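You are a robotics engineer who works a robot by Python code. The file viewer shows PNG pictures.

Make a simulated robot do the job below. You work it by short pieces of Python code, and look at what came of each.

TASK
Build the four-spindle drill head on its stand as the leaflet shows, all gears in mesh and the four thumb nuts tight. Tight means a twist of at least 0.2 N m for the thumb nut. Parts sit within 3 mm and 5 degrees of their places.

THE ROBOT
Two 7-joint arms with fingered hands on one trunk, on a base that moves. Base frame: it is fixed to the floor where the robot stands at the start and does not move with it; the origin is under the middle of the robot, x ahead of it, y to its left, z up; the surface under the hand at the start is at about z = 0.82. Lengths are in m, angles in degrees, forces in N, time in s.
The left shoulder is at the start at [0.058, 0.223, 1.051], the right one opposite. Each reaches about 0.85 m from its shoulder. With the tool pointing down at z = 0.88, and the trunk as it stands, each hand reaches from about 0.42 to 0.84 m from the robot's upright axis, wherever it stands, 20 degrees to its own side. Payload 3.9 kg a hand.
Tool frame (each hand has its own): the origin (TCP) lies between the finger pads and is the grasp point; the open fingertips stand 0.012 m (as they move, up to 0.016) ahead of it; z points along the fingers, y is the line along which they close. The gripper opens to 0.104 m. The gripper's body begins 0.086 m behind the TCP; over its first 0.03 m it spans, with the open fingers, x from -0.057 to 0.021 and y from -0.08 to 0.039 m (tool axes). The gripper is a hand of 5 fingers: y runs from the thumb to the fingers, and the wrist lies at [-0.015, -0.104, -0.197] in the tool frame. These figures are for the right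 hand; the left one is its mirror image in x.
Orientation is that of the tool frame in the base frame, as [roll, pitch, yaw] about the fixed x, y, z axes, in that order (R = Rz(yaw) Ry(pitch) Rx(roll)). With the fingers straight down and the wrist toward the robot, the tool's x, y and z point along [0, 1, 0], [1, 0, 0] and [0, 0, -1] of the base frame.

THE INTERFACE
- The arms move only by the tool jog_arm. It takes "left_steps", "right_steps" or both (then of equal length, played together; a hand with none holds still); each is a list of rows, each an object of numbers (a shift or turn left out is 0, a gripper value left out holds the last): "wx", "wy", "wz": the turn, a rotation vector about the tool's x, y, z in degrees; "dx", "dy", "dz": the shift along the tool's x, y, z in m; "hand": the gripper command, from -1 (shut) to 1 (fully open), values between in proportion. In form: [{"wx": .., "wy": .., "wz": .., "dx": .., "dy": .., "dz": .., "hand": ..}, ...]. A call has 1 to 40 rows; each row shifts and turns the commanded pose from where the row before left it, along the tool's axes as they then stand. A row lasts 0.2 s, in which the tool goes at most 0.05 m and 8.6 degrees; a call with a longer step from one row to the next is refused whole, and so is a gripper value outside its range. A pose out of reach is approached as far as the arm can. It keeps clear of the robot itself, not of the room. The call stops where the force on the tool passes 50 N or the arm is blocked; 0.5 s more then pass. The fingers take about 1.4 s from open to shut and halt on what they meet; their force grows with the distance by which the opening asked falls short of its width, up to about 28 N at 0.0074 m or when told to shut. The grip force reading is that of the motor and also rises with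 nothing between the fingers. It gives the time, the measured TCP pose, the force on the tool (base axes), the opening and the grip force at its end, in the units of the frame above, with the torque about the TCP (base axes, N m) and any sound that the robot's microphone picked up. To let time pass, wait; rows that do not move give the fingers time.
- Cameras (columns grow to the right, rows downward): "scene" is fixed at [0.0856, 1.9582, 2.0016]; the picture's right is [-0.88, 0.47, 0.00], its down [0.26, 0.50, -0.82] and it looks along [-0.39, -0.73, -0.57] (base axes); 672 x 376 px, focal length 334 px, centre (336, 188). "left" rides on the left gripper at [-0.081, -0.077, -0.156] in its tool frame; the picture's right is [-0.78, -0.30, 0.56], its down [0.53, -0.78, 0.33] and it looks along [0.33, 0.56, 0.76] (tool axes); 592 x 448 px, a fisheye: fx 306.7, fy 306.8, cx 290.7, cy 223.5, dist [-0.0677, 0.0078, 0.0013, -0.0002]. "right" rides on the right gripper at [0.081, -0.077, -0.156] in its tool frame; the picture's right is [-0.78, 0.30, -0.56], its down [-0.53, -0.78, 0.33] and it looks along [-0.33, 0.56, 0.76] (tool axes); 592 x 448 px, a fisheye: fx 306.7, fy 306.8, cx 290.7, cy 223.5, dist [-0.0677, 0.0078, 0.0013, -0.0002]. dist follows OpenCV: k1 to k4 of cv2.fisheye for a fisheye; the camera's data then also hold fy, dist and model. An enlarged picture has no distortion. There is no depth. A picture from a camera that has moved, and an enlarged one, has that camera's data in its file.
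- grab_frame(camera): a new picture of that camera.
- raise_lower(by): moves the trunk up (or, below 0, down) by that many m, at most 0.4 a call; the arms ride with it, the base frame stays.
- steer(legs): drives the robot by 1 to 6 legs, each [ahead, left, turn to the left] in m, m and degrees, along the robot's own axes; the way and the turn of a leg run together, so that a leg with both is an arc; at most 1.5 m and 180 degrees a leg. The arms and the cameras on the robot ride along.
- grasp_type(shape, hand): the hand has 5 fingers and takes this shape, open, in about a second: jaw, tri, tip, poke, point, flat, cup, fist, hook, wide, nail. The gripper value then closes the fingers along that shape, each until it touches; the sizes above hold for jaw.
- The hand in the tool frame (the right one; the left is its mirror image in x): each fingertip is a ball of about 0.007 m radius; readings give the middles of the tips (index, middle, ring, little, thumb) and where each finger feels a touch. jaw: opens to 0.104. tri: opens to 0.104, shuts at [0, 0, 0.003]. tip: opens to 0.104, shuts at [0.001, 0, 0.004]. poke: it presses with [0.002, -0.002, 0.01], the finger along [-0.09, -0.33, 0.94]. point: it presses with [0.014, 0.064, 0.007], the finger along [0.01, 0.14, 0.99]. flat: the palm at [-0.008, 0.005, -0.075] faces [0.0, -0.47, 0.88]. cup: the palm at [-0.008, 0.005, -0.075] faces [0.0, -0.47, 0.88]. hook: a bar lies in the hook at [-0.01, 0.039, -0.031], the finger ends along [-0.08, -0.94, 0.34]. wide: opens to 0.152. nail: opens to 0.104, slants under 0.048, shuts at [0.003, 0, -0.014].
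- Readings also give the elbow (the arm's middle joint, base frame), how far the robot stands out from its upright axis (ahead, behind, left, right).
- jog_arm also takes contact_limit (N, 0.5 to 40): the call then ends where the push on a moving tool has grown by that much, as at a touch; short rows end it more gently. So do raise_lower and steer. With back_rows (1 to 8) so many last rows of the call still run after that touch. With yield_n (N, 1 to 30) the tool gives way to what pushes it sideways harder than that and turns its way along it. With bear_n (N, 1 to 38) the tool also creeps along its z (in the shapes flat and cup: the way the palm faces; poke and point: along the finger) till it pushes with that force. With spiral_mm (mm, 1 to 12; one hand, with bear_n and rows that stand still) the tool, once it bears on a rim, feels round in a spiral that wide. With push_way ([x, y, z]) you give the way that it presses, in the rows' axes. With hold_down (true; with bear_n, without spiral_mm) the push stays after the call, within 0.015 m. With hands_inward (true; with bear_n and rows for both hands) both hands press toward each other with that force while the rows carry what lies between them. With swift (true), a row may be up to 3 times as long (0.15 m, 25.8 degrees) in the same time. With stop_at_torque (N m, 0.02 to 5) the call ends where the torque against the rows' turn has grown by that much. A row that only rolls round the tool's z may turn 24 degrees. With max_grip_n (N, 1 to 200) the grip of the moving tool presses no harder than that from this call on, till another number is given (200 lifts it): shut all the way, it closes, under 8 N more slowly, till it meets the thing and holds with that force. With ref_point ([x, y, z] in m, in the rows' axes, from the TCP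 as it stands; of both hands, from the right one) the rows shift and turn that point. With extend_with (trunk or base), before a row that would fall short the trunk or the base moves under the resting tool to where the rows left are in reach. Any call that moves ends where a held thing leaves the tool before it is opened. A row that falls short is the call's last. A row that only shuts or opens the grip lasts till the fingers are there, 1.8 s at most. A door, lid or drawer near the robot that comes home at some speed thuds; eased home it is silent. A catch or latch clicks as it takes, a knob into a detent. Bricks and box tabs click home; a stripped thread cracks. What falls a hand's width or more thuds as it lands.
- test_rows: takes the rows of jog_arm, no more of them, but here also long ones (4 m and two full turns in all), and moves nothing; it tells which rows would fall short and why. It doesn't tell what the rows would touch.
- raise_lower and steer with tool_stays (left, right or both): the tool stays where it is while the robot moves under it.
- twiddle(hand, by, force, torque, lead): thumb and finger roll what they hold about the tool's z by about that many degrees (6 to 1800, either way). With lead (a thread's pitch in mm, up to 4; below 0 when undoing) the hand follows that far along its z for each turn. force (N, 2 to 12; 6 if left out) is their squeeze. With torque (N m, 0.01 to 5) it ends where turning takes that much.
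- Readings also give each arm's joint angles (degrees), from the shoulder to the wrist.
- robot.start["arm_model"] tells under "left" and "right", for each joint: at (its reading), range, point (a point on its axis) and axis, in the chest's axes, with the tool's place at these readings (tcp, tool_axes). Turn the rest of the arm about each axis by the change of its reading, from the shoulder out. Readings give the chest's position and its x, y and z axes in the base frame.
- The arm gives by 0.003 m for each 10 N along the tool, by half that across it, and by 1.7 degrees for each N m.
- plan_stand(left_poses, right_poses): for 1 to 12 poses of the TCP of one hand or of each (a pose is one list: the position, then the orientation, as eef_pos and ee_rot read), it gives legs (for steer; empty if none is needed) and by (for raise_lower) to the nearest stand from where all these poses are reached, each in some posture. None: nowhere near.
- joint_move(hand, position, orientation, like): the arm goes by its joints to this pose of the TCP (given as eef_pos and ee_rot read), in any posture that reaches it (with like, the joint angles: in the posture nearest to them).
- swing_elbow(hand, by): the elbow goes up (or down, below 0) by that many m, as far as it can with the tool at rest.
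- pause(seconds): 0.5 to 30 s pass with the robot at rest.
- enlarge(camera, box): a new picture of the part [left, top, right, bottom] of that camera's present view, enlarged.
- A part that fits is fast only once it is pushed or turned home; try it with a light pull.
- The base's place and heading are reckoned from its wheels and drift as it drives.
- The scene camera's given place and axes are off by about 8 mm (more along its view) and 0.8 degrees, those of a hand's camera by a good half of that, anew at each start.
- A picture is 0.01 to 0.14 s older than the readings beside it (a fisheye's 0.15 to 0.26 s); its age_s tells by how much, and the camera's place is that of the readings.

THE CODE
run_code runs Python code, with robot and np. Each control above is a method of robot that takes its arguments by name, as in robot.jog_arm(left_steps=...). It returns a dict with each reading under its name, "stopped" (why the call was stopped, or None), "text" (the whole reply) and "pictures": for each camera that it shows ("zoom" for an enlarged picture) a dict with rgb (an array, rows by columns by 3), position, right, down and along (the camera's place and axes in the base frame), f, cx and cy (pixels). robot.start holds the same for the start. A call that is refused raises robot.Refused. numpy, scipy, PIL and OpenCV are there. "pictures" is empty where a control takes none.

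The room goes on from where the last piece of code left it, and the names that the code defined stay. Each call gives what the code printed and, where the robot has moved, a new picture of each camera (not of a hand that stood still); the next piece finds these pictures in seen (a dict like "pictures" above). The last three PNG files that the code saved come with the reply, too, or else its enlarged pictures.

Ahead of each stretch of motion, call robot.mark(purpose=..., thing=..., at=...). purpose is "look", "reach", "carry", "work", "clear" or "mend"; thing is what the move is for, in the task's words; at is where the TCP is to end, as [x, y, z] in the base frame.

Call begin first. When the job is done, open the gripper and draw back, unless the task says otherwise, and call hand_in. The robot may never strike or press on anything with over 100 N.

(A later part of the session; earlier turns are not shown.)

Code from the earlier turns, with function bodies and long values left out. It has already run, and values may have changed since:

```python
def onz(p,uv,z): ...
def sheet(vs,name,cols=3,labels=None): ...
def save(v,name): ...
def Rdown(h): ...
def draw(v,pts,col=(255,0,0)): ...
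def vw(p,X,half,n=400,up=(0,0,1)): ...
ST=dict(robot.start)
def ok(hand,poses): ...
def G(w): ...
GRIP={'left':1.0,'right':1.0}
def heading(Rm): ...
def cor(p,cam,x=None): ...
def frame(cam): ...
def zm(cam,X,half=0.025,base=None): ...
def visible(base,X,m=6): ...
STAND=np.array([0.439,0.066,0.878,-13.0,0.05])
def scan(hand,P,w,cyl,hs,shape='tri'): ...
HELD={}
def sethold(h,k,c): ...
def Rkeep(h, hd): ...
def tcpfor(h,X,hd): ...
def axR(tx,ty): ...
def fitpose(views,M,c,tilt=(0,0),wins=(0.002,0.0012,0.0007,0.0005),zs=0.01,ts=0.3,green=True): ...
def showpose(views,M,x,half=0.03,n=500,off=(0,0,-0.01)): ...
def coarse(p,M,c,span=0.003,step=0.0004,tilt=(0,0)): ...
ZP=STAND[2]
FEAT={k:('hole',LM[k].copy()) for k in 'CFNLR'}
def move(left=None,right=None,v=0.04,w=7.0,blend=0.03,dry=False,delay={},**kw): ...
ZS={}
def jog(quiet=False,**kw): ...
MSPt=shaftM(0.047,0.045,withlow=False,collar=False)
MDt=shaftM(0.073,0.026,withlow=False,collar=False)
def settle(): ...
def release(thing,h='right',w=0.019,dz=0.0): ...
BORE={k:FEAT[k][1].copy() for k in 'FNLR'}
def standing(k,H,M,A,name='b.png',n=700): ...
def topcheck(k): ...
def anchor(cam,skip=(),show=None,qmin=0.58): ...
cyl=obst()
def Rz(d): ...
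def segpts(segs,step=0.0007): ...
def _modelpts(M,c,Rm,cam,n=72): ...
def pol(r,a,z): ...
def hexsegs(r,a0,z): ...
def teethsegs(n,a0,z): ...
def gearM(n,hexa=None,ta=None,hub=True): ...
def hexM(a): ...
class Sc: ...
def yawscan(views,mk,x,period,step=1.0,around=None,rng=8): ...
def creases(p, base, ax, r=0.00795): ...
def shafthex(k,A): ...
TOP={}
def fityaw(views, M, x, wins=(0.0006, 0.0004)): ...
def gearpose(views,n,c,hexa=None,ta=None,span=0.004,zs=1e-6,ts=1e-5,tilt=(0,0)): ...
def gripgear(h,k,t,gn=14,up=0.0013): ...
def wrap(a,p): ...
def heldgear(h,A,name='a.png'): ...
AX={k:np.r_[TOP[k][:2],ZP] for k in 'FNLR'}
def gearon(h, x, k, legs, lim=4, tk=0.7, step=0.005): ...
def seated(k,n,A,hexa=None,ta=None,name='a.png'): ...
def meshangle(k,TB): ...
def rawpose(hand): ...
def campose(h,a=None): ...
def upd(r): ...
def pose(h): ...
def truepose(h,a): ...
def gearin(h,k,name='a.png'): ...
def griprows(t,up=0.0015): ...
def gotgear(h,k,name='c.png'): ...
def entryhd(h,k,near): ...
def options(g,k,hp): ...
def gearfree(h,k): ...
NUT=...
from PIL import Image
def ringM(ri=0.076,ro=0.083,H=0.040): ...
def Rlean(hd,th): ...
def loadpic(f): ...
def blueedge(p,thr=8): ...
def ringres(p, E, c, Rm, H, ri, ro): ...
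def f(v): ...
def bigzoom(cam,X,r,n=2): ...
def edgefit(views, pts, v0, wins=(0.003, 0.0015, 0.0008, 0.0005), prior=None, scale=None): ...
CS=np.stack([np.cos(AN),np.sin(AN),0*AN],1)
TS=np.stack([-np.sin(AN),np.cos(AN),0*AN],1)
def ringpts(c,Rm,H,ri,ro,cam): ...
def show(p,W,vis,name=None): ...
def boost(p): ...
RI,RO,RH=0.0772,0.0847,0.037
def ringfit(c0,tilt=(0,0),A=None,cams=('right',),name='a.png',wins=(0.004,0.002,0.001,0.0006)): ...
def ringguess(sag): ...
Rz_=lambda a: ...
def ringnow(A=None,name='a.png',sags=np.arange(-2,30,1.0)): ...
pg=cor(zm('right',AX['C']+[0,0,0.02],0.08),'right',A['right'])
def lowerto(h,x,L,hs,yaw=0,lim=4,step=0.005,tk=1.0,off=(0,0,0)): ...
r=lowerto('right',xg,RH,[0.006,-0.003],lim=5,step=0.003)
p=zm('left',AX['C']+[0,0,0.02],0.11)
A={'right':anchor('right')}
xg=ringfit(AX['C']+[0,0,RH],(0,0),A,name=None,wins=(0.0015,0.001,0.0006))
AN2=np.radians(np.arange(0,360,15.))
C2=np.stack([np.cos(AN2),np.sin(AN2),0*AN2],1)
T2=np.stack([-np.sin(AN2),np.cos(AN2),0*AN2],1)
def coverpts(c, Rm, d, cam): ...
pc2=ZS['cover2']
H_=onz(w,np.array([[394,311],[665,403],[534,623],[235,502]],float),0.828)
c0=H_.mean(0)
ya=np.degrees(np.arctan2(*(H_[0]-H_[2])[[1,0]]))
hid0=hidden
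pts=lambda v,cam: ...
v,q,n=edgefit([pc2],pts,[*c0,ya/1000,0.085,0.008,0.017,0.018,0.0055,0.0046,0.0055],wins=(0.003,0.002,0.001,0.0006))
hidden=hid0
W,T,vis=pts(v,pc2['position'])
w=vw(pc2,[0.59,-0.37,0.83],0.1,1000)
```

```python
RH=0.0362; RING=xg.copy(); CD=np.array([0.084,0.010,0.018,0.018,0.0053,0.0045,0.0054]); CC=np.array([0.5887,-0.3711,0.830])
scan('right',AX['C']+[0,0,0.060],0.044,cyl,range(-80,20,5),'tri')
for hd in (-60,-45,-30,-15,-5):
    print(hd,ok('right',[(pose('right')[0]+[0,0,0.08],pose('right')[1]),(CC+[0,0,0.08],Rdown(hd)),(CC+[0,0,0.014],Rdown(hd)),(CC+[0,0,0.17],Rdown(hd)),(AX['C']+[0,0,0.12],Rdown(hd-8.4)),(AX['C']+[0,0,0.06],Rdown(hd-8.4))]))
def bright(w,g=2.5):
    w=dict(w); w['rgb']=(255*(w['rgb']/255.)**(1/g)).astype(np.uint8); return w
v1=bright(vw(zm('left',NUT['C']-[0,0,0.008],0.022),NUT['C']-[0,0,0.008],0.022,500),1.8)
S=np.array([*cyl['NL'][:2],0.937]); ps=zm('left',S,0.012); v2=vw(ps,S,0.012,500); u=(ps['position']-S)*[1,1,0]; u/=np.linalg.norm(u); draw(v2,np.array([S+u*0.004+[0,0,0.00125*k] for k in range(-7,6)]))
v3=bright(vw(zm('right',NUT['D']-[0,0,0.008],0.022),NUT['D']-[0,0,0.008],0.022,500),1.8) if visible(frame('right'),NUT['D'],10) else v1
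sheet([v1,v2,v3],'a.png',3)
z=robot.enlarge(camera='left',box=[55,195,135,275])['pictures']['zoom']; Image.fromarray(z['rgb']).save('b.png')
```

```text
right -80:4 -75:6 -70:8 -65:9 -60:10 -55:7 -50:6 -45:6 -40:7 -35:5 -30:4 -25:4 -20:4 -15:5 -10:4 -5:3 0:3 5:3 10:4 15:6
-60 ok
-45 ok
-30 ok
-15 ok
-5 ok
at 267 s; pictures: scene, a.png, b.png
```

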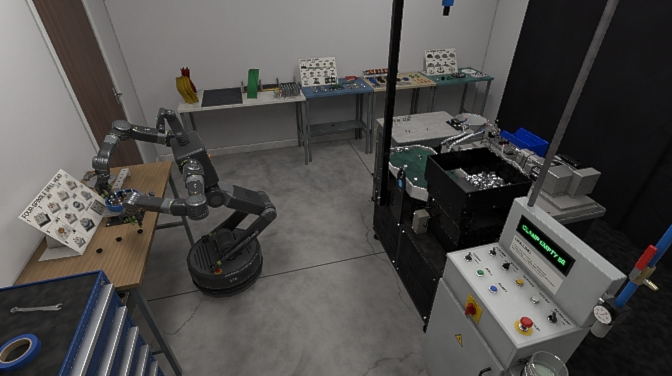

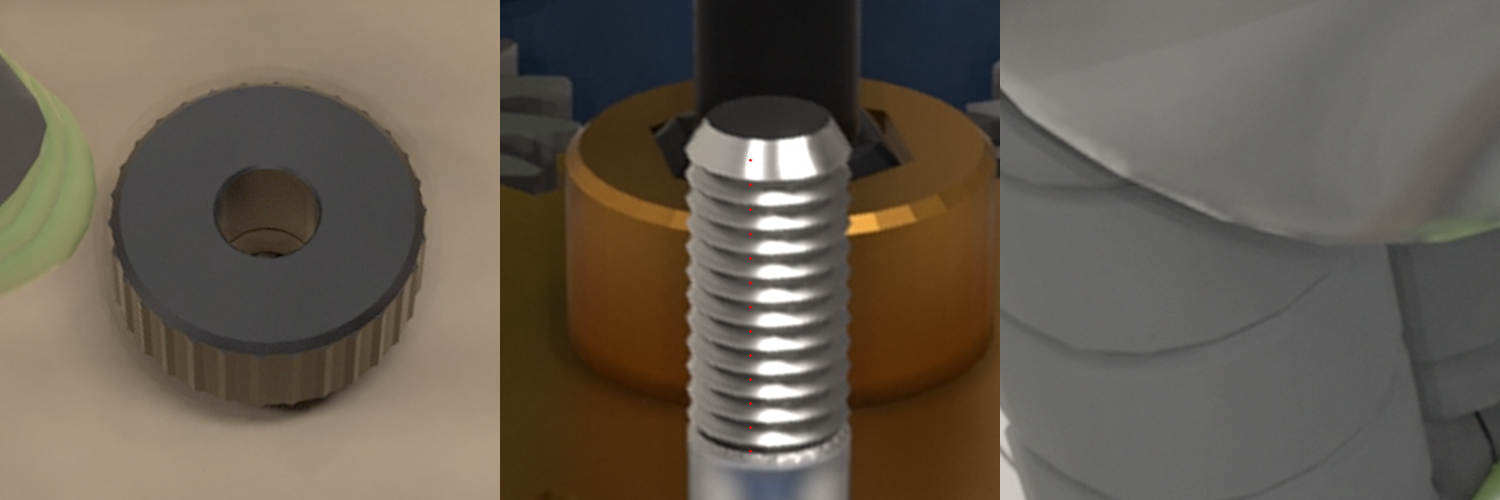

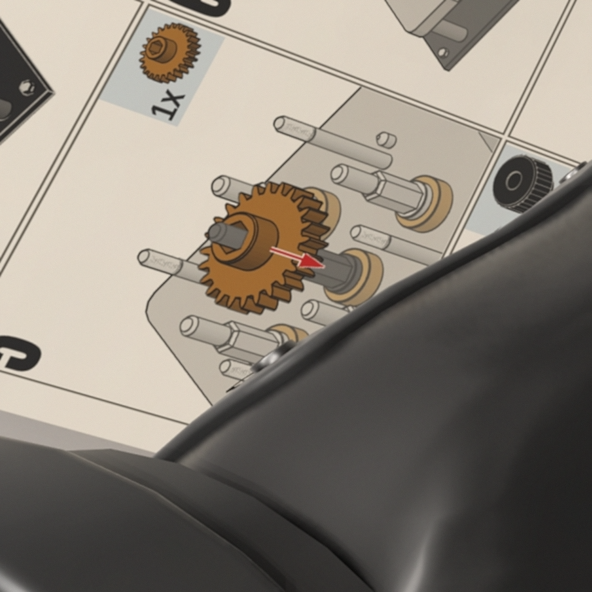

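```python
def nutpts(c,Rm,d,cam):
    rt,ro,rh,hh=d; o=Rm.T@(cam-c); near=((o[:2]-CS[::2,:2]*ro)*CS[::2,:2]).sum(1)>0; one=np.ones(60,bool)
    P=[CS[::2]*rt,C2*rh,CS[::2]*ro-[0,0,0.0008],CS[::2]*ro-[0,0,hh]]; T=[TS[::2],T2,TS[::2],TS[::2]]; V=[one,np.ones(24,bool),near,near]
    a=np.arctan2(o[1],o[0]); b=np.arccos(ro/np.hypot(*o[:2]))
    for s in (-1,1): P.append(np.array([[ro*np.cos(a+s*b),ro*np.sin(a+s*b),-z] for z in np.linspace(0.0015,hh-0.001,8)])); T.append(np.tile([0,0,1.],(8,1))); V.append(np.ones(8,bool))
    return c+np.vstack(P)@Rm.T,np.vstack(T)@Rm.T,np.concatenate(V)
p=bright(zm('left',NUT['C']-[0,0,0.005],0.022),1.8); w=vw(p,NUT['C']-[0,0,0.008],0.022,500); c0=onz(w,np.array([[267.,212.]]),0.8363)[0]
pts=lambda v,cam:nutpts(np.r_[v[:2],0.8363],np.eye(3),v[2:],cam)
v,q,n=edgefit([p],pts,[*c0[:2],0.0125,0.0131,0.0044,0.010],wins=(0.001,0.0006,0.0004)); print(v,q,n); ND=v[2:].copy(); NUT['C']=np.r_[v[:2],0.8363]
W,T,vis=pts(v,p['position']); draw(w,W[vis]); save(w,'a.png')
robot.mark(purpose='reach',thing='thumb nut',at=NUT['C'].tolist())
upd(robot.grasp_type(shape='tip',hand='left')); GRIP['left']=1.0
Pr,Rr=pose('right'); g=GRIP['right']; HC=-53
robot.mark(purpose='reach',thing='cover',at=(CC+[0,0,0.014]).tolist())
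r=move(right=[(Pr+[0.002,-0.002,0.03],Rr,g),(np.r_[Pr[:2]+[0.003,-0.008],0.975],Rr,g),(np.array([0.53,-0.15,0.97]),Rlean(-48,6),G(0.04)),(CC+[0,0.01,0.085],Rdown(HC),G(0.056)),(CC+[0,0,0.045],Rdown(HC),G(0.056))],
       left=[(NUT['C']+[0,0,0.02],Rdown(-60),G(0.05)),(NUT['C']+[0,0,0.004],Rdown(-60),G(0.04))],v=0.04)
settle()
```

```text
[0.3871 0.2947 0.0128 0.0135 0.0046 0.0105] 0.8782051282051282 156
t 271.7 stopped: None
  left [0.3873 0.2934 0.8425] hd -59.9 tilt -0.0 -0.1 F [0.0, -0.1, -0.1] M [0.02, -0.02, 0.01] open 0.0395 grip 0.1
  right [ 0.5889 -0.3715  0.8714] hd -53.1 tilt 0.4 0.2 F [0.0, 0.0, 0.1] M [-0.04, -0.02, 0.03] open 0.0546 grip 0.0
   > left joints allow a turn about the tool's z of: [170.0, -70.0]
   > right joints allow a turn about the tool's z of: [100.0, -70.0]
    left meas-cmd mm [-1.6 -1.8  2.3] deg [-0.1 -0.  -0.1]
    right meas-cmd mm [-0.5  1.  -2.1] deg [ 0.6 -0.2  0.1]
at 272 s; pictures: scene, right, left, a.png
```

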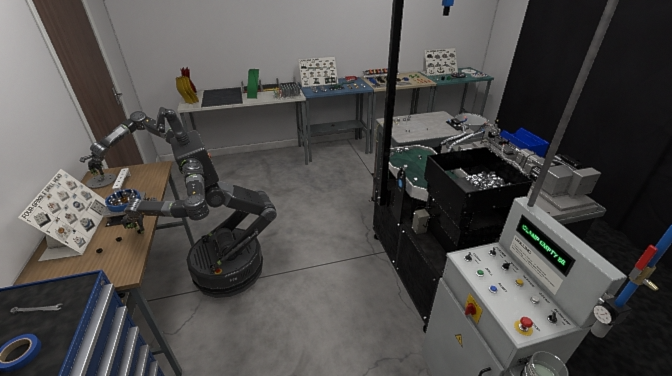

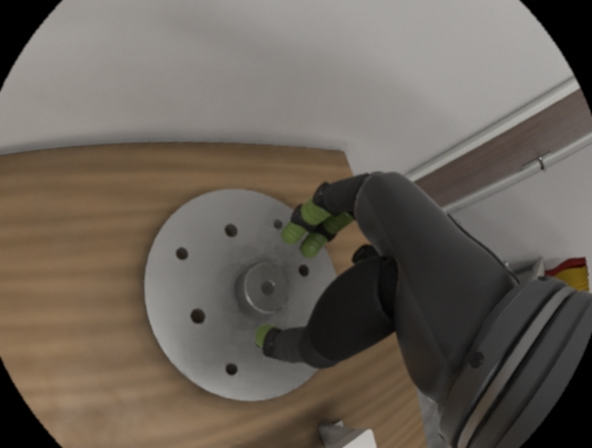

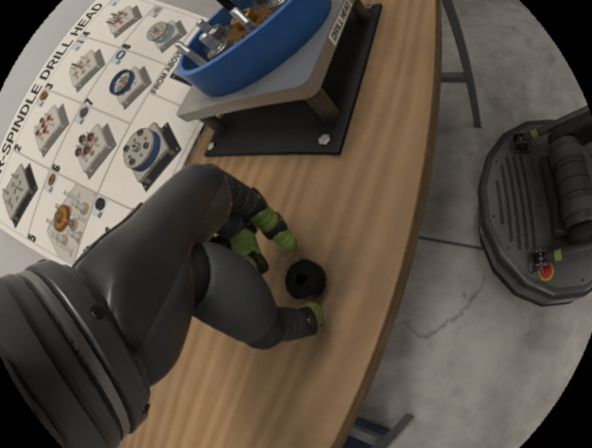

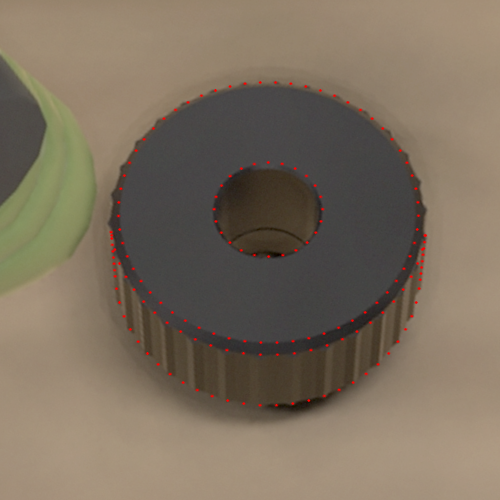

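```python
def coverfit(c0,tilt,yaw,views,name='a.png',wins=(0.003,0.0015,0.0008,0.0005)):
    pts=lambda v,cam:coverpts(v[:3],axR(*v[3:5])@Rz_(np.degrees(v[5])),CD,cam)
    v,q,n=edgefit(views,pts,np.r_[c0,tilt,np.radians(yaw)],wins=wins,scale=[1e-3]*3+[0.012]*3)
    print('cover top',v[:3],'tilt',np.round(np.degrees(v[3:5]),2),'yaw %.2f q %.2f'%(np.degrees(v[5]),q),n)
    if name: sheet([show(p,*pts(v,p['position'])[::2]) for p in views],name,2)
    return v
def nutfit(h,c0,A=None,tilt=(0,0),zs=0.001,ts=1e-4,name='b.png',span=0.003,cams=None):
    views=[]
    for c in (cams or [h]):
        p=zm(c,np.array(c0)-[0,0,0.005],0.024); views.append(bright(cor(p,c,A[c]) if A else p,1.8))
    M=dict(prof=[(-0.0105,0,0.0046,0.0046,0.0135,0.0135)],circles=[(0.0046,0),(0.0128,0),(0.0135,-0.0105,'near')],sides=[],segs=[])
    c=coarse(views[0],M,np.array(c0,float),span,tilt=tilt)
    pts=lambda v,cam:nutpts(v[:3],axR(*v[3:5]),ND,cam)
    v,q,n=edgefit(views,pts,np.r_[c,tilt],wins=(0.001,0.0006,0.0004),prior=[1,1,zs,ts,ts],scale=[1e-3]*3+[0.05]*2)
    P,Rm=pose(h); t=Rm.T@(v[:3]-P); print('nut top',v[:3],'tilt',np.round(np.degrees(v[3:5]),1),'q %.2f'%q,n,'in tool',np.round(t*1000,2))
    if name:
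        out=[]
        for p in views:
            w=vw(p,v[:3]-[0,0,0.008],0.024,500); W,T,vis=pts(v,p['position']); draw(w,W[vis&~hidden(W,p['position'])]); out.append(w)
        sheet(out,name,2)
    return v,t
xc=coverfit(CC,(0,0),-4.4,[bigzoom('right',CC+[0,0,0.02],0.095)]); P,Rm=pose('right'); tc=Rm.T@(xc[:3]+[0,0,0.018]-P); print('hub top in tool',tc*1000)
xn,tn=nutfit('left',NUT['C']); print(ST['left_fingertips'])
```

```text
cover top [ 0.5907 -0.371   0.8297] tilt [0.03 0.07] yaw -4.47 q 0.95 372
hub top in tool [ 1.6915  0.8334 24.0627]
nut top [0.3885 0.2941 0.8338] tilt [-0.  0.] q 0.79 156 in tool [ 1.63 -0.04  8.74]
[[0.0002, 0.0265, 0.0038], [0.0092, -0.0043, -0.0471], [0.0253, -0.0068, -0.0554], [0.0366, -0.0077, -0.0618], [-0.0003, -0.0278, 0.0032]]
at 272 s; pictures: a.png, b.png
```

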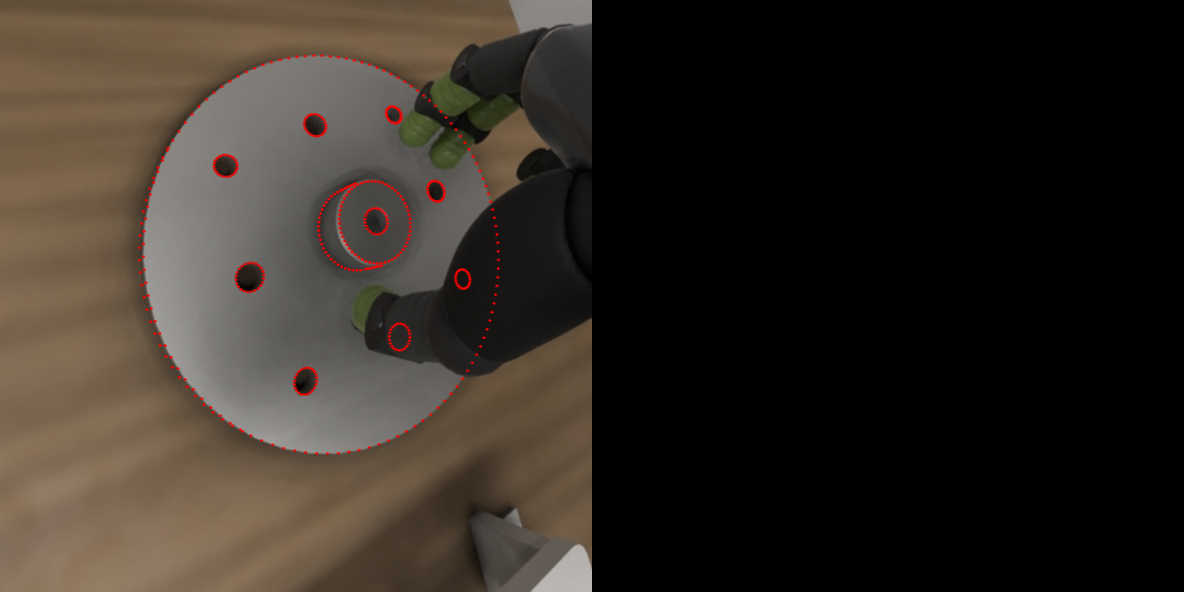

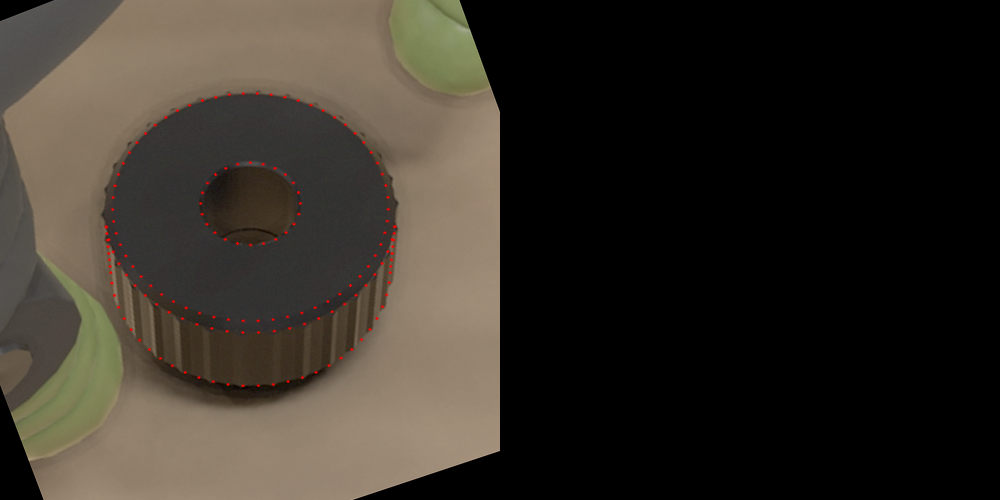

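```python
xn,tn=nutfit('left',NUT['C'],zs=1e-6,name=None)
robot.mark(purpose='reach',thing='cover',at=(CC+[0,0,0.014]).tolist())
d=tc-[0,0.0003,-0.0035]
Rrows=[dict(dx=float(d[0]*a),dy=float(d[1]*a),dz=float(d[2]*b)) for a,b in ((0.6,0.3),(0.4,0.4),(0,0.2),(0,0.1))]+[dict(dx=0.0)]
r=jog(right_steps=Rrows+[dict(hand=-1.0)],max_grip_n=28)
robot.mark(purpose='reach',thing='thumb nut',at=NUT['C'].tolist())
r=jog(left_steps=[dict(dx=float(tn[0]),dy=float(tn[1]+0.0003),dz=0.005),dict(dz=float(tn[2]+0.002-0.005)),dict(dx=0.0),dict(hand=-1.0)],max_grip_n=7)
settle()
xc=coverfit(xc[:3],(0,0),-4.4,[bigzoom('right',CC+[0,0,0.02],0.095)]); P,Rm=pose('right'); tc=Rm.T@(xc[:3]+[0,0,0.018]-P); print('hub top in tool',tc*1000,ST['right_touch'],ST['right_opening'])
xn,tn=nutfit('left',NUT['C'],zs=1e-6); print(ST['left_touch'],ST['left_opening'],ST['left_fingertips'])
```

```text
nut top [0.387  0.2944 0.8363] tilt [-0.  0.] q 0.77 156 in tool [ 0.45 -1.04  6.21]
t 275.4 stopped: None
  right [ 0.59   -0.371   0.8459] hd -53.1 tilt 0.3 0.1 F [0.1, 0.5, 0.7] M [-0.05, -0.04, 0.01] open 0.0285 grip 19.4
   > left_mean force: [0.06, -0.08, -0.23]
   > right_mean force: [0.47, -0.26, -0.01]
   > right_touch: [[0.0063, 0.017, 0.0042], [-0.0073, 0.0187, 0.0031], -, -, [-0.0006, -0.0155, 0.0011]]
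   > right joints allow a turn about the tool's z of: [100.0, -70.0]
    right meas-cmd mm [-1.  1. -0.] deg [ 0.4 -0.2  0.1]
t 277.7 stopped: None
  left [0.3882 0.2941 0.8339] hd -59.8 tilt -0.1 0.0 F [-0.2, -0.3, 0.1] M [-0.02, -0.02, 0.0] open 0.0234 grip 7.3
   > left_mean force: [0.12, 0.04, 0.11]
   > left_touch: [[0.0002, 0.0126, 0.0041], -, -, -, [0.0004, -0.0133, 0.0035]]
   > right_mean force: [0.45, 0.19, -0.08]
   > right_touch: [[0.0068, 0.0178, 0.004], [-0.007, 0.0178, 0.0033], -, -, [-0.0001, -0.0168, 0.0028]]
   > left joints allow a turn about the tool's z of: [170.0, -160.0]
    left meas-cmd mm [-0.7 -2.   2. ] deg [-0.2 -0.2  0. ]
cover top [ 0.5902 -0.3721  0.8311] tilt [-0.1   0.11] yaw -4.57 q 0.95 353
hub top in tool [-0.3112  1.0188 -3.2694] [[0.0073, 0.0171, 0.0034], [-0.007, 0.0185, 0.0036], None, None, [0.0002, -0.0164, 0.0024]] 0.0281
nut top [0.3883 0.2938 0.8363] tilt [-0.  0.] q 0.84 143 in tool [-0.08  0.32 -2.25]
[[-0.0013, 0.0138, 0.0036], None, None, None, [0.0011, -0.0121, 0.0028]] 0.0234 [[-0.0002, 0.0183, 0.0043], [0.0081, -0.0037, -0.0557], [0.0257, -0.0074, -0.0627], [0.0359, -0.0072, -0.0682], [0.0002, -0.019, 0.003]]
at 278 s; pictures: scene, right, left, a.png, b.png
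```

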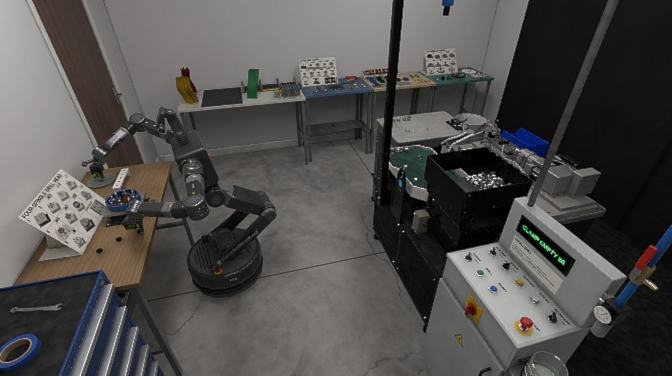

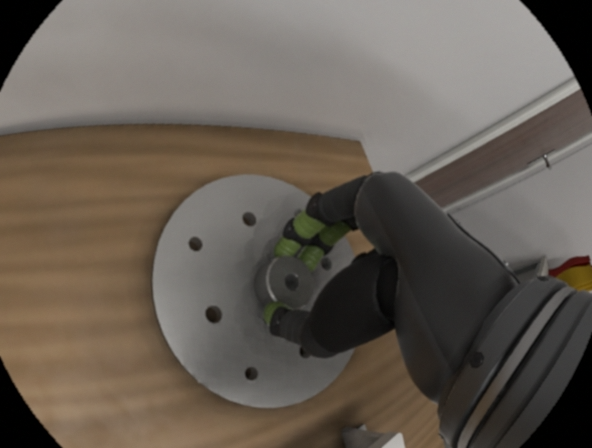

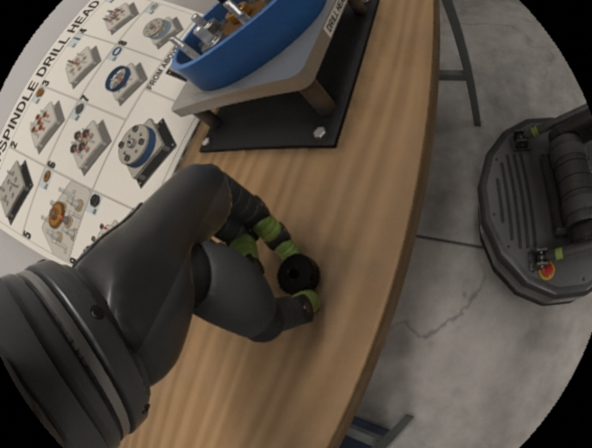

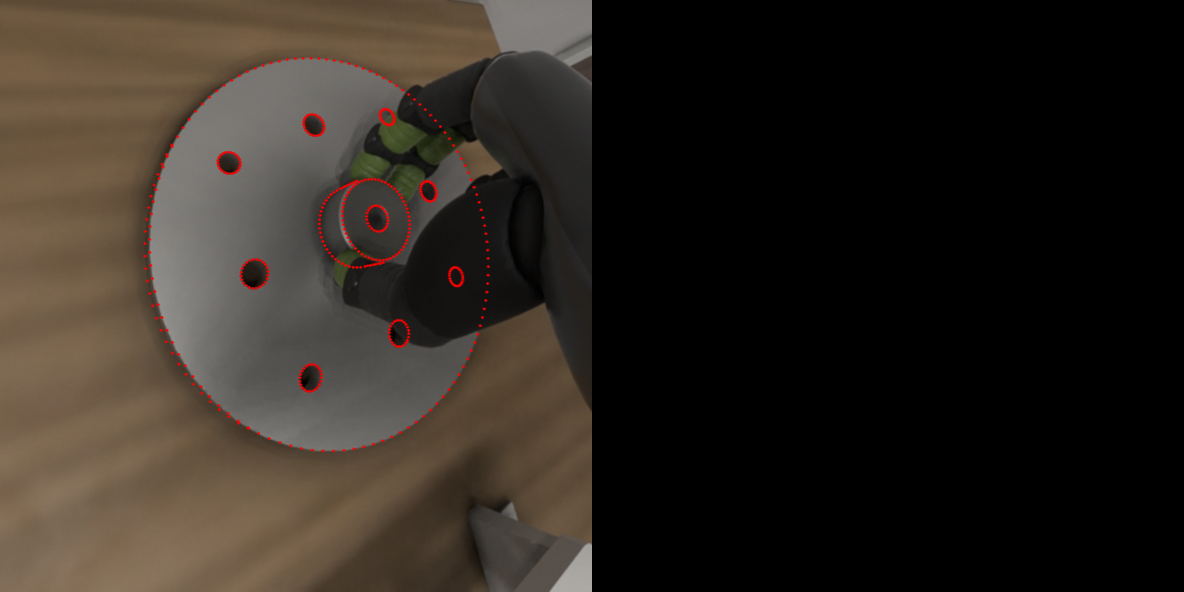

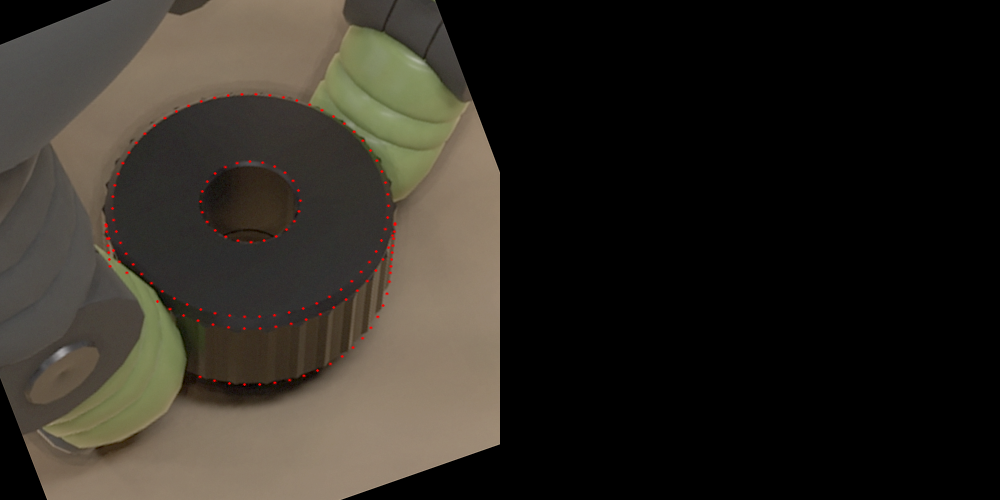

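```python
sethold('right','cover',xc[:3]); HELD['right']['yaw']=np.degrees(xc[5])-HELD['right']['hd']
sethold('left','nut',xn[:3])
Pr,Rr=pose('right'); Pl,Rl=pose('left'); hd=STAND[3]-HELD['right']['yaw']
X=tcpfor('right',AX['C']+[0,0,0.099],hd); print(X,hd)
robot.mark(purpose='carry',thing='cover',at=X.tolist())
Rw=[(Pr+[0,0,0.03],Rr,-1),(Pr+[-0.005,0.01,0.095],Rr,-1),(np.array([0.49,-0.19,1.008]),Rkeep('right',hd+3),-1),(np.r_[X[:2]+[0.005,-0.03],1.012],Rkeep('right',hd),-1),(np.r_[X[:2],1.008],Rkeep('right',hd),-1),(X,Rkeep('right',hd),-1)]
Lw=[(Pl+[0,0,0.03],Rl,-1),(np.array([0.39,0.28,0.93]),Rl,-1)]
r=move(right=Rw,left=Lw,v=0.025,blend=0.02); settle()
print(ST['right_mean force'],ST['right_moment'],ST['right_touch'])
P,Rm=pose('right'); c0=P+Rm@HELD['right']['t']
pR=bigzoom('right',c0+[0,0,0.0],0.12)
xc=coverfit(c0,(0,0),HELD['right']['yaw']+heading(Rm),[bigzoom('right',c0+[0,0,0.02],0.095)]); print('in tool',Rm.T@(xc[:3]-P)*1000,HELD['right']['t']*1000)
p=zm('left',AX['C']+[0,0,0.05],0.11); save(vw(p,AX['C']+[0,0,0.05],0.11,900),'b.png')
```

```text
[0.4399 0.0674 0.9978] -61.409705588743904
t 284.1 stopped: None
  left [0.3906 0.2789 0.9293] hd -59.9 tilt -0.2 -0.0 F [-0.4, 0.1, -0.1] M [0.01, -0.03, 0.0] open 0.0226 grip 7.0
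  right [0.4392 0.0672 0.9956] hd -61.4 tilt 0.2 0.1 F [-0.2, 0.2, -6.4] M [0.01, 0.02, -0.06] open 0.0252 grip 27.9
   > left_touch: [[-0.002, 0.0127, 0.0039], -, -, -, [-0.0005, -0.0133, 0.0035]]
   > right_touch: [[0.007, 0.0166, 0.0032], [-0.0062, 0.018, 0.0037], -, -, [0.0016, -0.0163, 0.0029]]
   > left joints allow a turn about the tool's z of: [170.0, -130.0]
   > right joints allow a turn about the tool's z of: [20.0, -130.0]
    left meas-cmd mm [-0.5 -2.8  1.4] deg [-0.2 -0.1 -0.1]
    right meas-cmd mm [-2.8 -0.6  0.3] deg [ 0.4 -0.3  0. ]
[0.18, 0.4, -6.29] [0.03, -0.04, 0.0] [[0.0076, 0.0171, 0.0034], [-0.0077, 0.0178, 0.0044], None, None, [0.0007, -0.016, 0.0028]]
cover top [0.4398 0.0666 0.9802] tilt [ 0.31 -0.68] yaw -14.85 q 0.93 337
in tool [ 0.0762  0.8978 15.7309] [-0.3428  1.0942 14.7304]
at 285 s; pictures: scene, right, left, a.png, b.png
```

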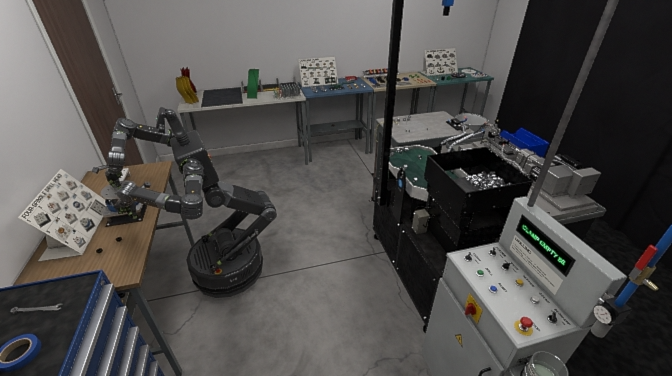

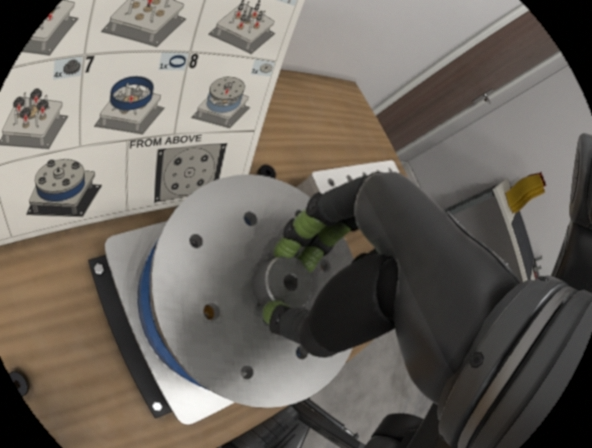

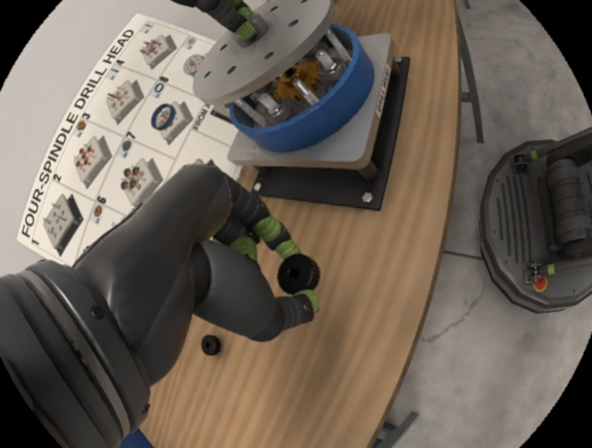

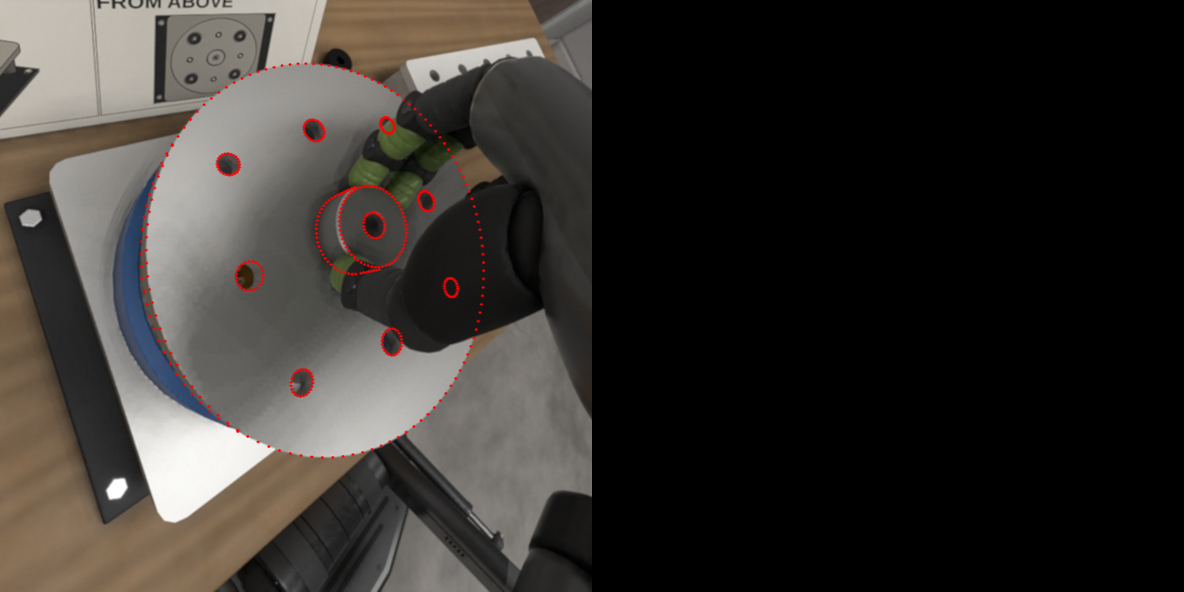

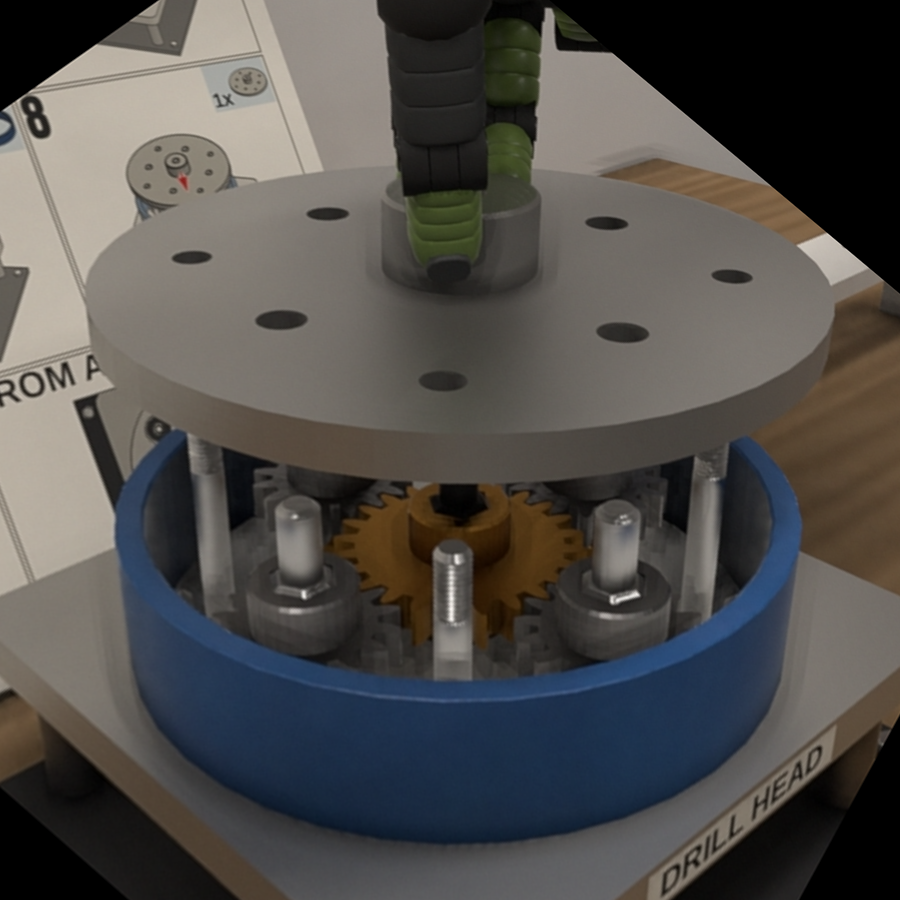

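```python
def behindcover(W,cam,c):
    d=cam-W; m=np.zeros(len(W),bool)
    for z in (c[2],c[2]-0.01):
        s=(z-W[:,2])/d[:,2]; Q=W+d*s[:,None]; m|=(s>0)&(np.linalg.norm(Q[:,:2]-c[:2],axis=1)<0.0855)
    return m
def studpts(k,cam):
    c=np.array([*cyl[k][:2],FEAT['s'+k][1][2]]); M=FEAT['s'+k][0]; P,T=_modelpts(M,FEAT['s'+k][1],np.eye(3),cam,36); return FEAT['s'+k][1]+P,T
def jointfit(x0,name='a.png',RD=None):
    pl=bigzoom('left',AX['C']+[0,0,0.07],0.11); pl=cor(robot.enlarge(camera='left',box=[185,0,385,165])['pictures']['zoom'],'left'); pr=bigzoom('right',x0[:3]+[0,0,0.0],0.1); views=[pl,pr]
    SP={k:studpts(k,pl['position']) for k in ('NL',)}
    def pts(v,cam):
        i=0 if np.allclose(cam,pl['position']) else 1; off=v[6+3*i:9+3*i]; cc=cam+off
        W,T,V=coverpts(v[:3],axR(*v[3:5])@Rz_(np.degrees(v[5])),CD,cc)
        W2,T2_,V2=ringpts(np.r_[RING[:2],ZP+v[14]],np.eye(3),v[14],v[12],v[13],cc); V2&=~behindcover(W2,cc,v[:3]); V2[240:360]=False
        Ws=[W,W2];Ts=[T,T2_];Vs=[V,V2]
        if i==0:
            for k,(a,b) in SP.items(): Ws.append(a);Ts.append(b);Vs.append(~behindcover(a,cc,v[:3]))
        return np.vstack(Ws)-off,np.vstack(Ts),np.concatenate(Vs)
    v0=np.r_[x0,np.zeros(6),RD if RD is not None else [0.077,0.084,0.036]]
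    v,q,n=edgefit(views,pts,v0,wins=(0.003,0.002,0.0012,0.0008,0.0005),prior=[1]*6+[0.002]*6+[0.001]*3,scale=[1e-3]*3+[0.012]*3+[1e-3]*9)
    b=v[:3]+axR(*v[3:5])@[0,0,-0.01]
    print('cover bottom - axis',np.round((b-AX['C'])*1000,2),'tilt',np.round(np.degrees(v[3:5]),2),'yaw off %.2f'%(STAND[3]-np.degrees(v[5])),'cam offs',np.round(v[6:12]*1000,2),'ring',np.round(v[12:]*1000,2),'q %.2f'%q,n)
    if name: sheet([show(p,*pts(v,p['position'])[::2]) for p in views],name,2)
    return v
vj=jointfit(xc); print(AX['C'],RING[:2],TOP.get('C'))
```

```text
cover bottom - axis [ 0.21 -0.67 86.07] tilt [ 0.39 -0.88] yaw off 2.10 cam offs [ 0.22  2.98 -0.15  0.38 -0.97 -0.06] ring [77.48 83.94 37.51] q 0.95 1051
[0.4401 0.0664 0.884 ] [0.4401 0.0662] [0.4398 0.0683 0.9648]
at 285 s; pictures: a.png
```

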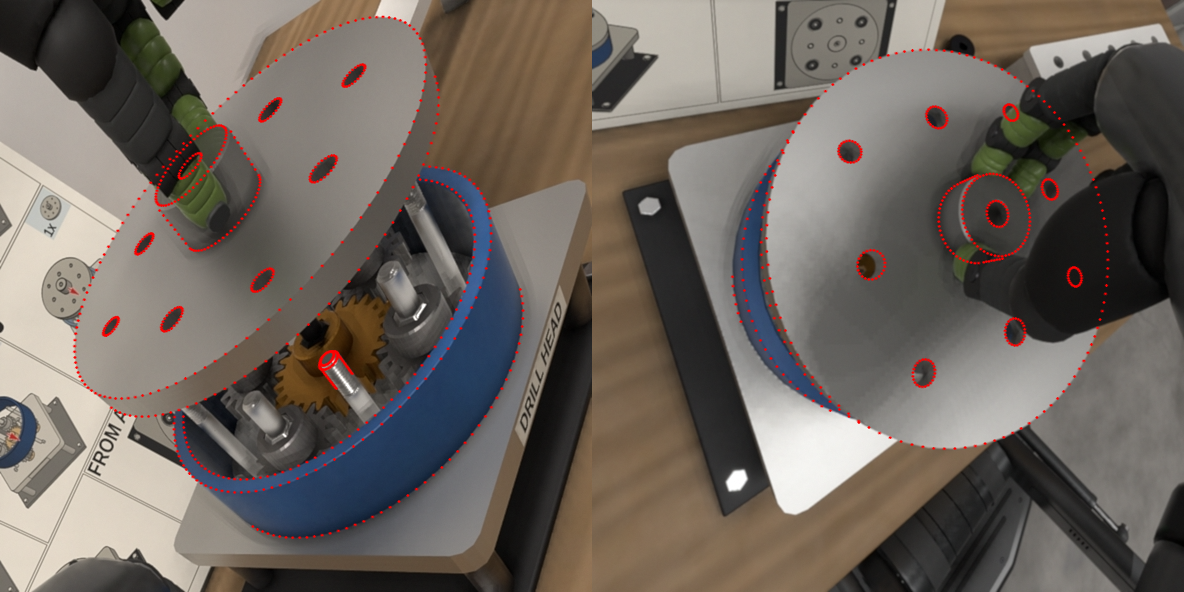

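```python
print({k:np.round(v[1],4) for k,v in FEAT.items()},np.mean([v[1] for v in FEAT.values()],0))
out=[]
for k in 'CFNLR':
    H=0.073 if k=='C' else 0.0465; M=MDt if k=='C' else MSPt; c0=np.r_[AX[k][:2],BORE[k][2]+H]
    c=coarse(pg,M,c0,0.003,0.0003); y,q=fitpose([pg],M,c,wins=(0.0006,0.0004),zs=1e-6,ts=1e-5); print(k,np.round((y[:3]-AX[k])*1000,2),round(q,2)); out+=showpose([pg],M,y,0.012,250,(0,0,-0.002))
sheet(out,'a.png',5)
```

```text
{'sFL': array([0.493 , 0.1002, 0.9438]), 'sNL': array([0.4072, 0.1198, 0.9438]), 'sNR': array([0.3876, 0.034 , 0.9438]), 'sFR': array([0.4734, 0.0144, 0.9438])} [0.4403 0.0671 0.9438]
C [ 0.76  0.47 81.  ] 0.82
F [-1.03  1.14 54.5 ] 0.67
N [ 0.27  0.31 54.5 ] 0.85
L [-0.08  0.03 54.5 ] 0.94
R [ 1.03  0.72 54.5 ] 0.83
at 285 s; pictures: a.png
```

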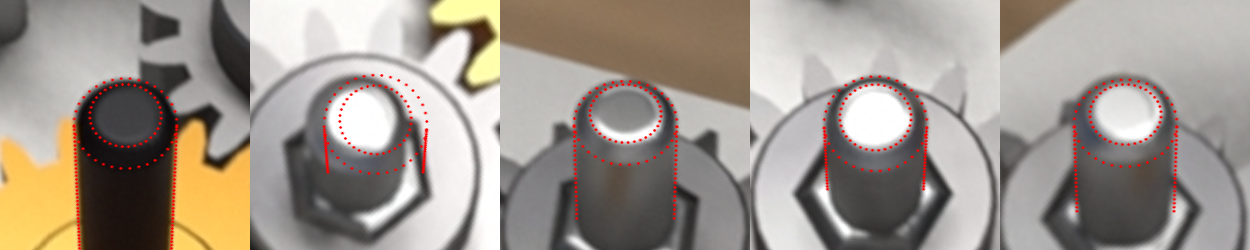

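```python
OFF=np.array([0.0003,0.0005,0])
robot.mark(purpose='carry',thing='cover',at=(AX['C']+[0,0,0.062]).tolist())
r=lowerto('right',vj[:5].copy(),0.010,[0.083,0.064],yaw=2.1,lim=5,step=0.004,off=OFF); print(r['stopped']); settle()
print(ST['right_mean force'],ST['right_moment'])
P,Rm=pose('right'); c0=P+Rm@(HELD['right']['t']+[0,0,0.001])
xc=coverfit(c0,(0,0),STAND[3],[bigzoom('right',c0+[0,0,0.02],0.095)],name=None); print('in tool',Rm.T@(xc[:3]-P)*1000)
vj=jointfit(xc,RD=vj[12:])
```

```text
t 286.6 stopped: None
  right [0.4397 0.0699 0.9747] hd -59.5 tilt 0.4 -0.8 F [0.2, -0.2, -6.1] M [0.05, 0.01, 0.0] open 0.025 grip 28.0
   > left_touch: [[-0.001, 0.0131, 0.0038], -, -, -, [0.0011, -0.0134, 0.0033]]
   > right_touch: [[0.0075, 0.0168, 0.0041], [-0.0067, 0.0187, 0.0044], -, -, [-0.0011, -0.0162, 0.0032]]
   > right joints allow a turn about the tool's z of: [30.0, -130.0]
    right meas-cmd mm [-2.6  1.   1.4] deg [ 0.5 -0.2 -0.2]
to go mm [-0.0425  1.3607  0.8436]
None
[0.02, 0.03, -6.25] [0.0, 0.01, -0.01]
cover top [0.4394 0.0688 0.959 ] tilt [0.29 0.3 ] yaw -10.51 q 0.95 331
in tool [-0.5539  1.0962 15.671 ]
cover bottom - axis [-0.2   0.29 64.18] tilt [0.23 0.23] yaw off -2.27 cam offs [ 0.2   2.72 -0.36  0.6  -2.15 -0.7 ] ring [76.97 83.82 37.  ] q 0.97 928
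at 287 s; pictures: scene, right, a.png
```

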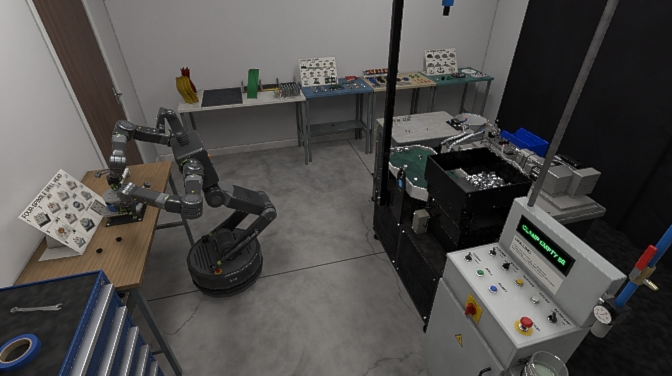

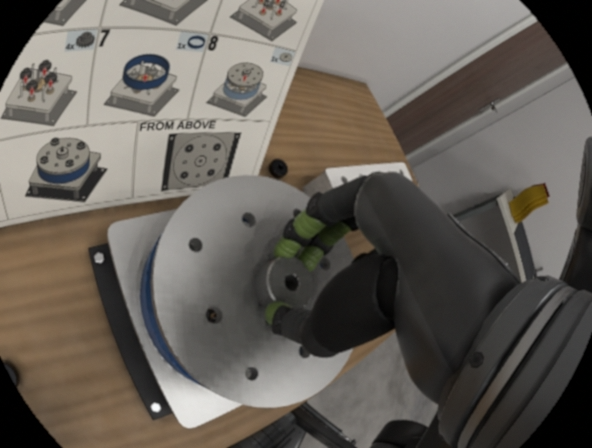

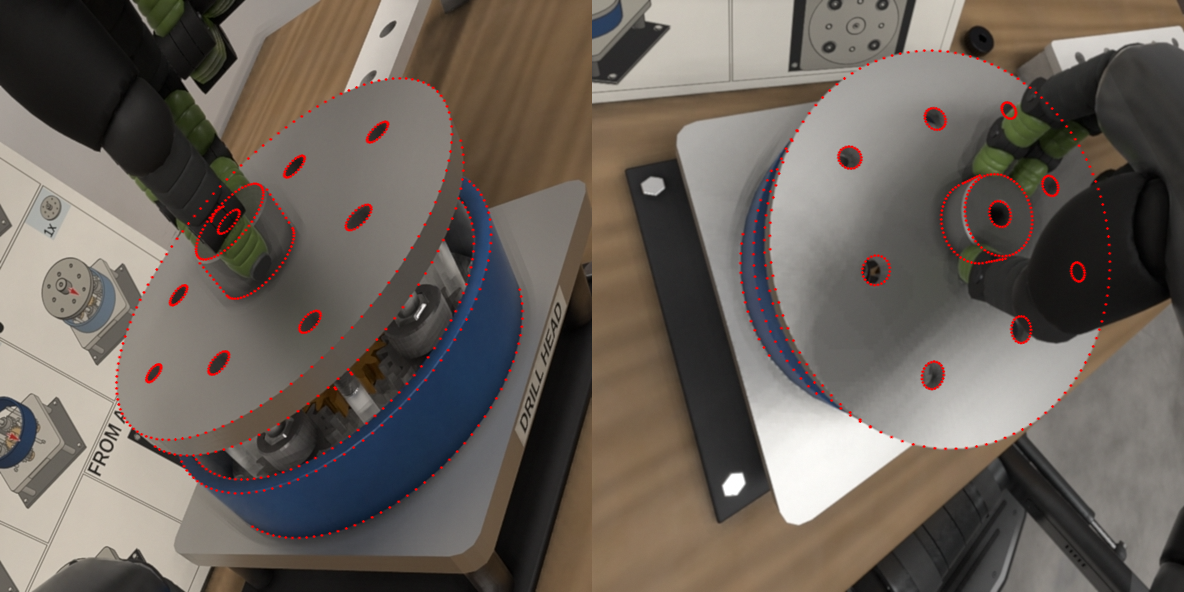

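```python
for i in range(3):
    xc=coverfit(xc[:3],xc[3:5],np.degrees(xc[5]),[bigzoom('right',c0+[0,0,0.02],0.095)],name=None); print(ST['clock'],heading(pose('right')[1]))
    if i<2: settle()
```

```text
cover top [0.4394 0.0688 0.959 ] tilt [0.27 0.3 ] yaw -10.51 q 0.94 334
287.1 -59.496372851766516
cover top [0.4395 0.0688 0.959 ] tilt [0.17 0.26] yaw -11.27 q 0.95 343
287.6 -59.4982544238509
cover top [0.4395 0.0688 0.959 ] tilt [0.15 0.27] yaw -11.26 q 0.95 340
288.1 -59.500715386366736
at 288 s; pictures: scene, 2214_zoom.png, 2217_zoom.png, 2222_zoom.png
```

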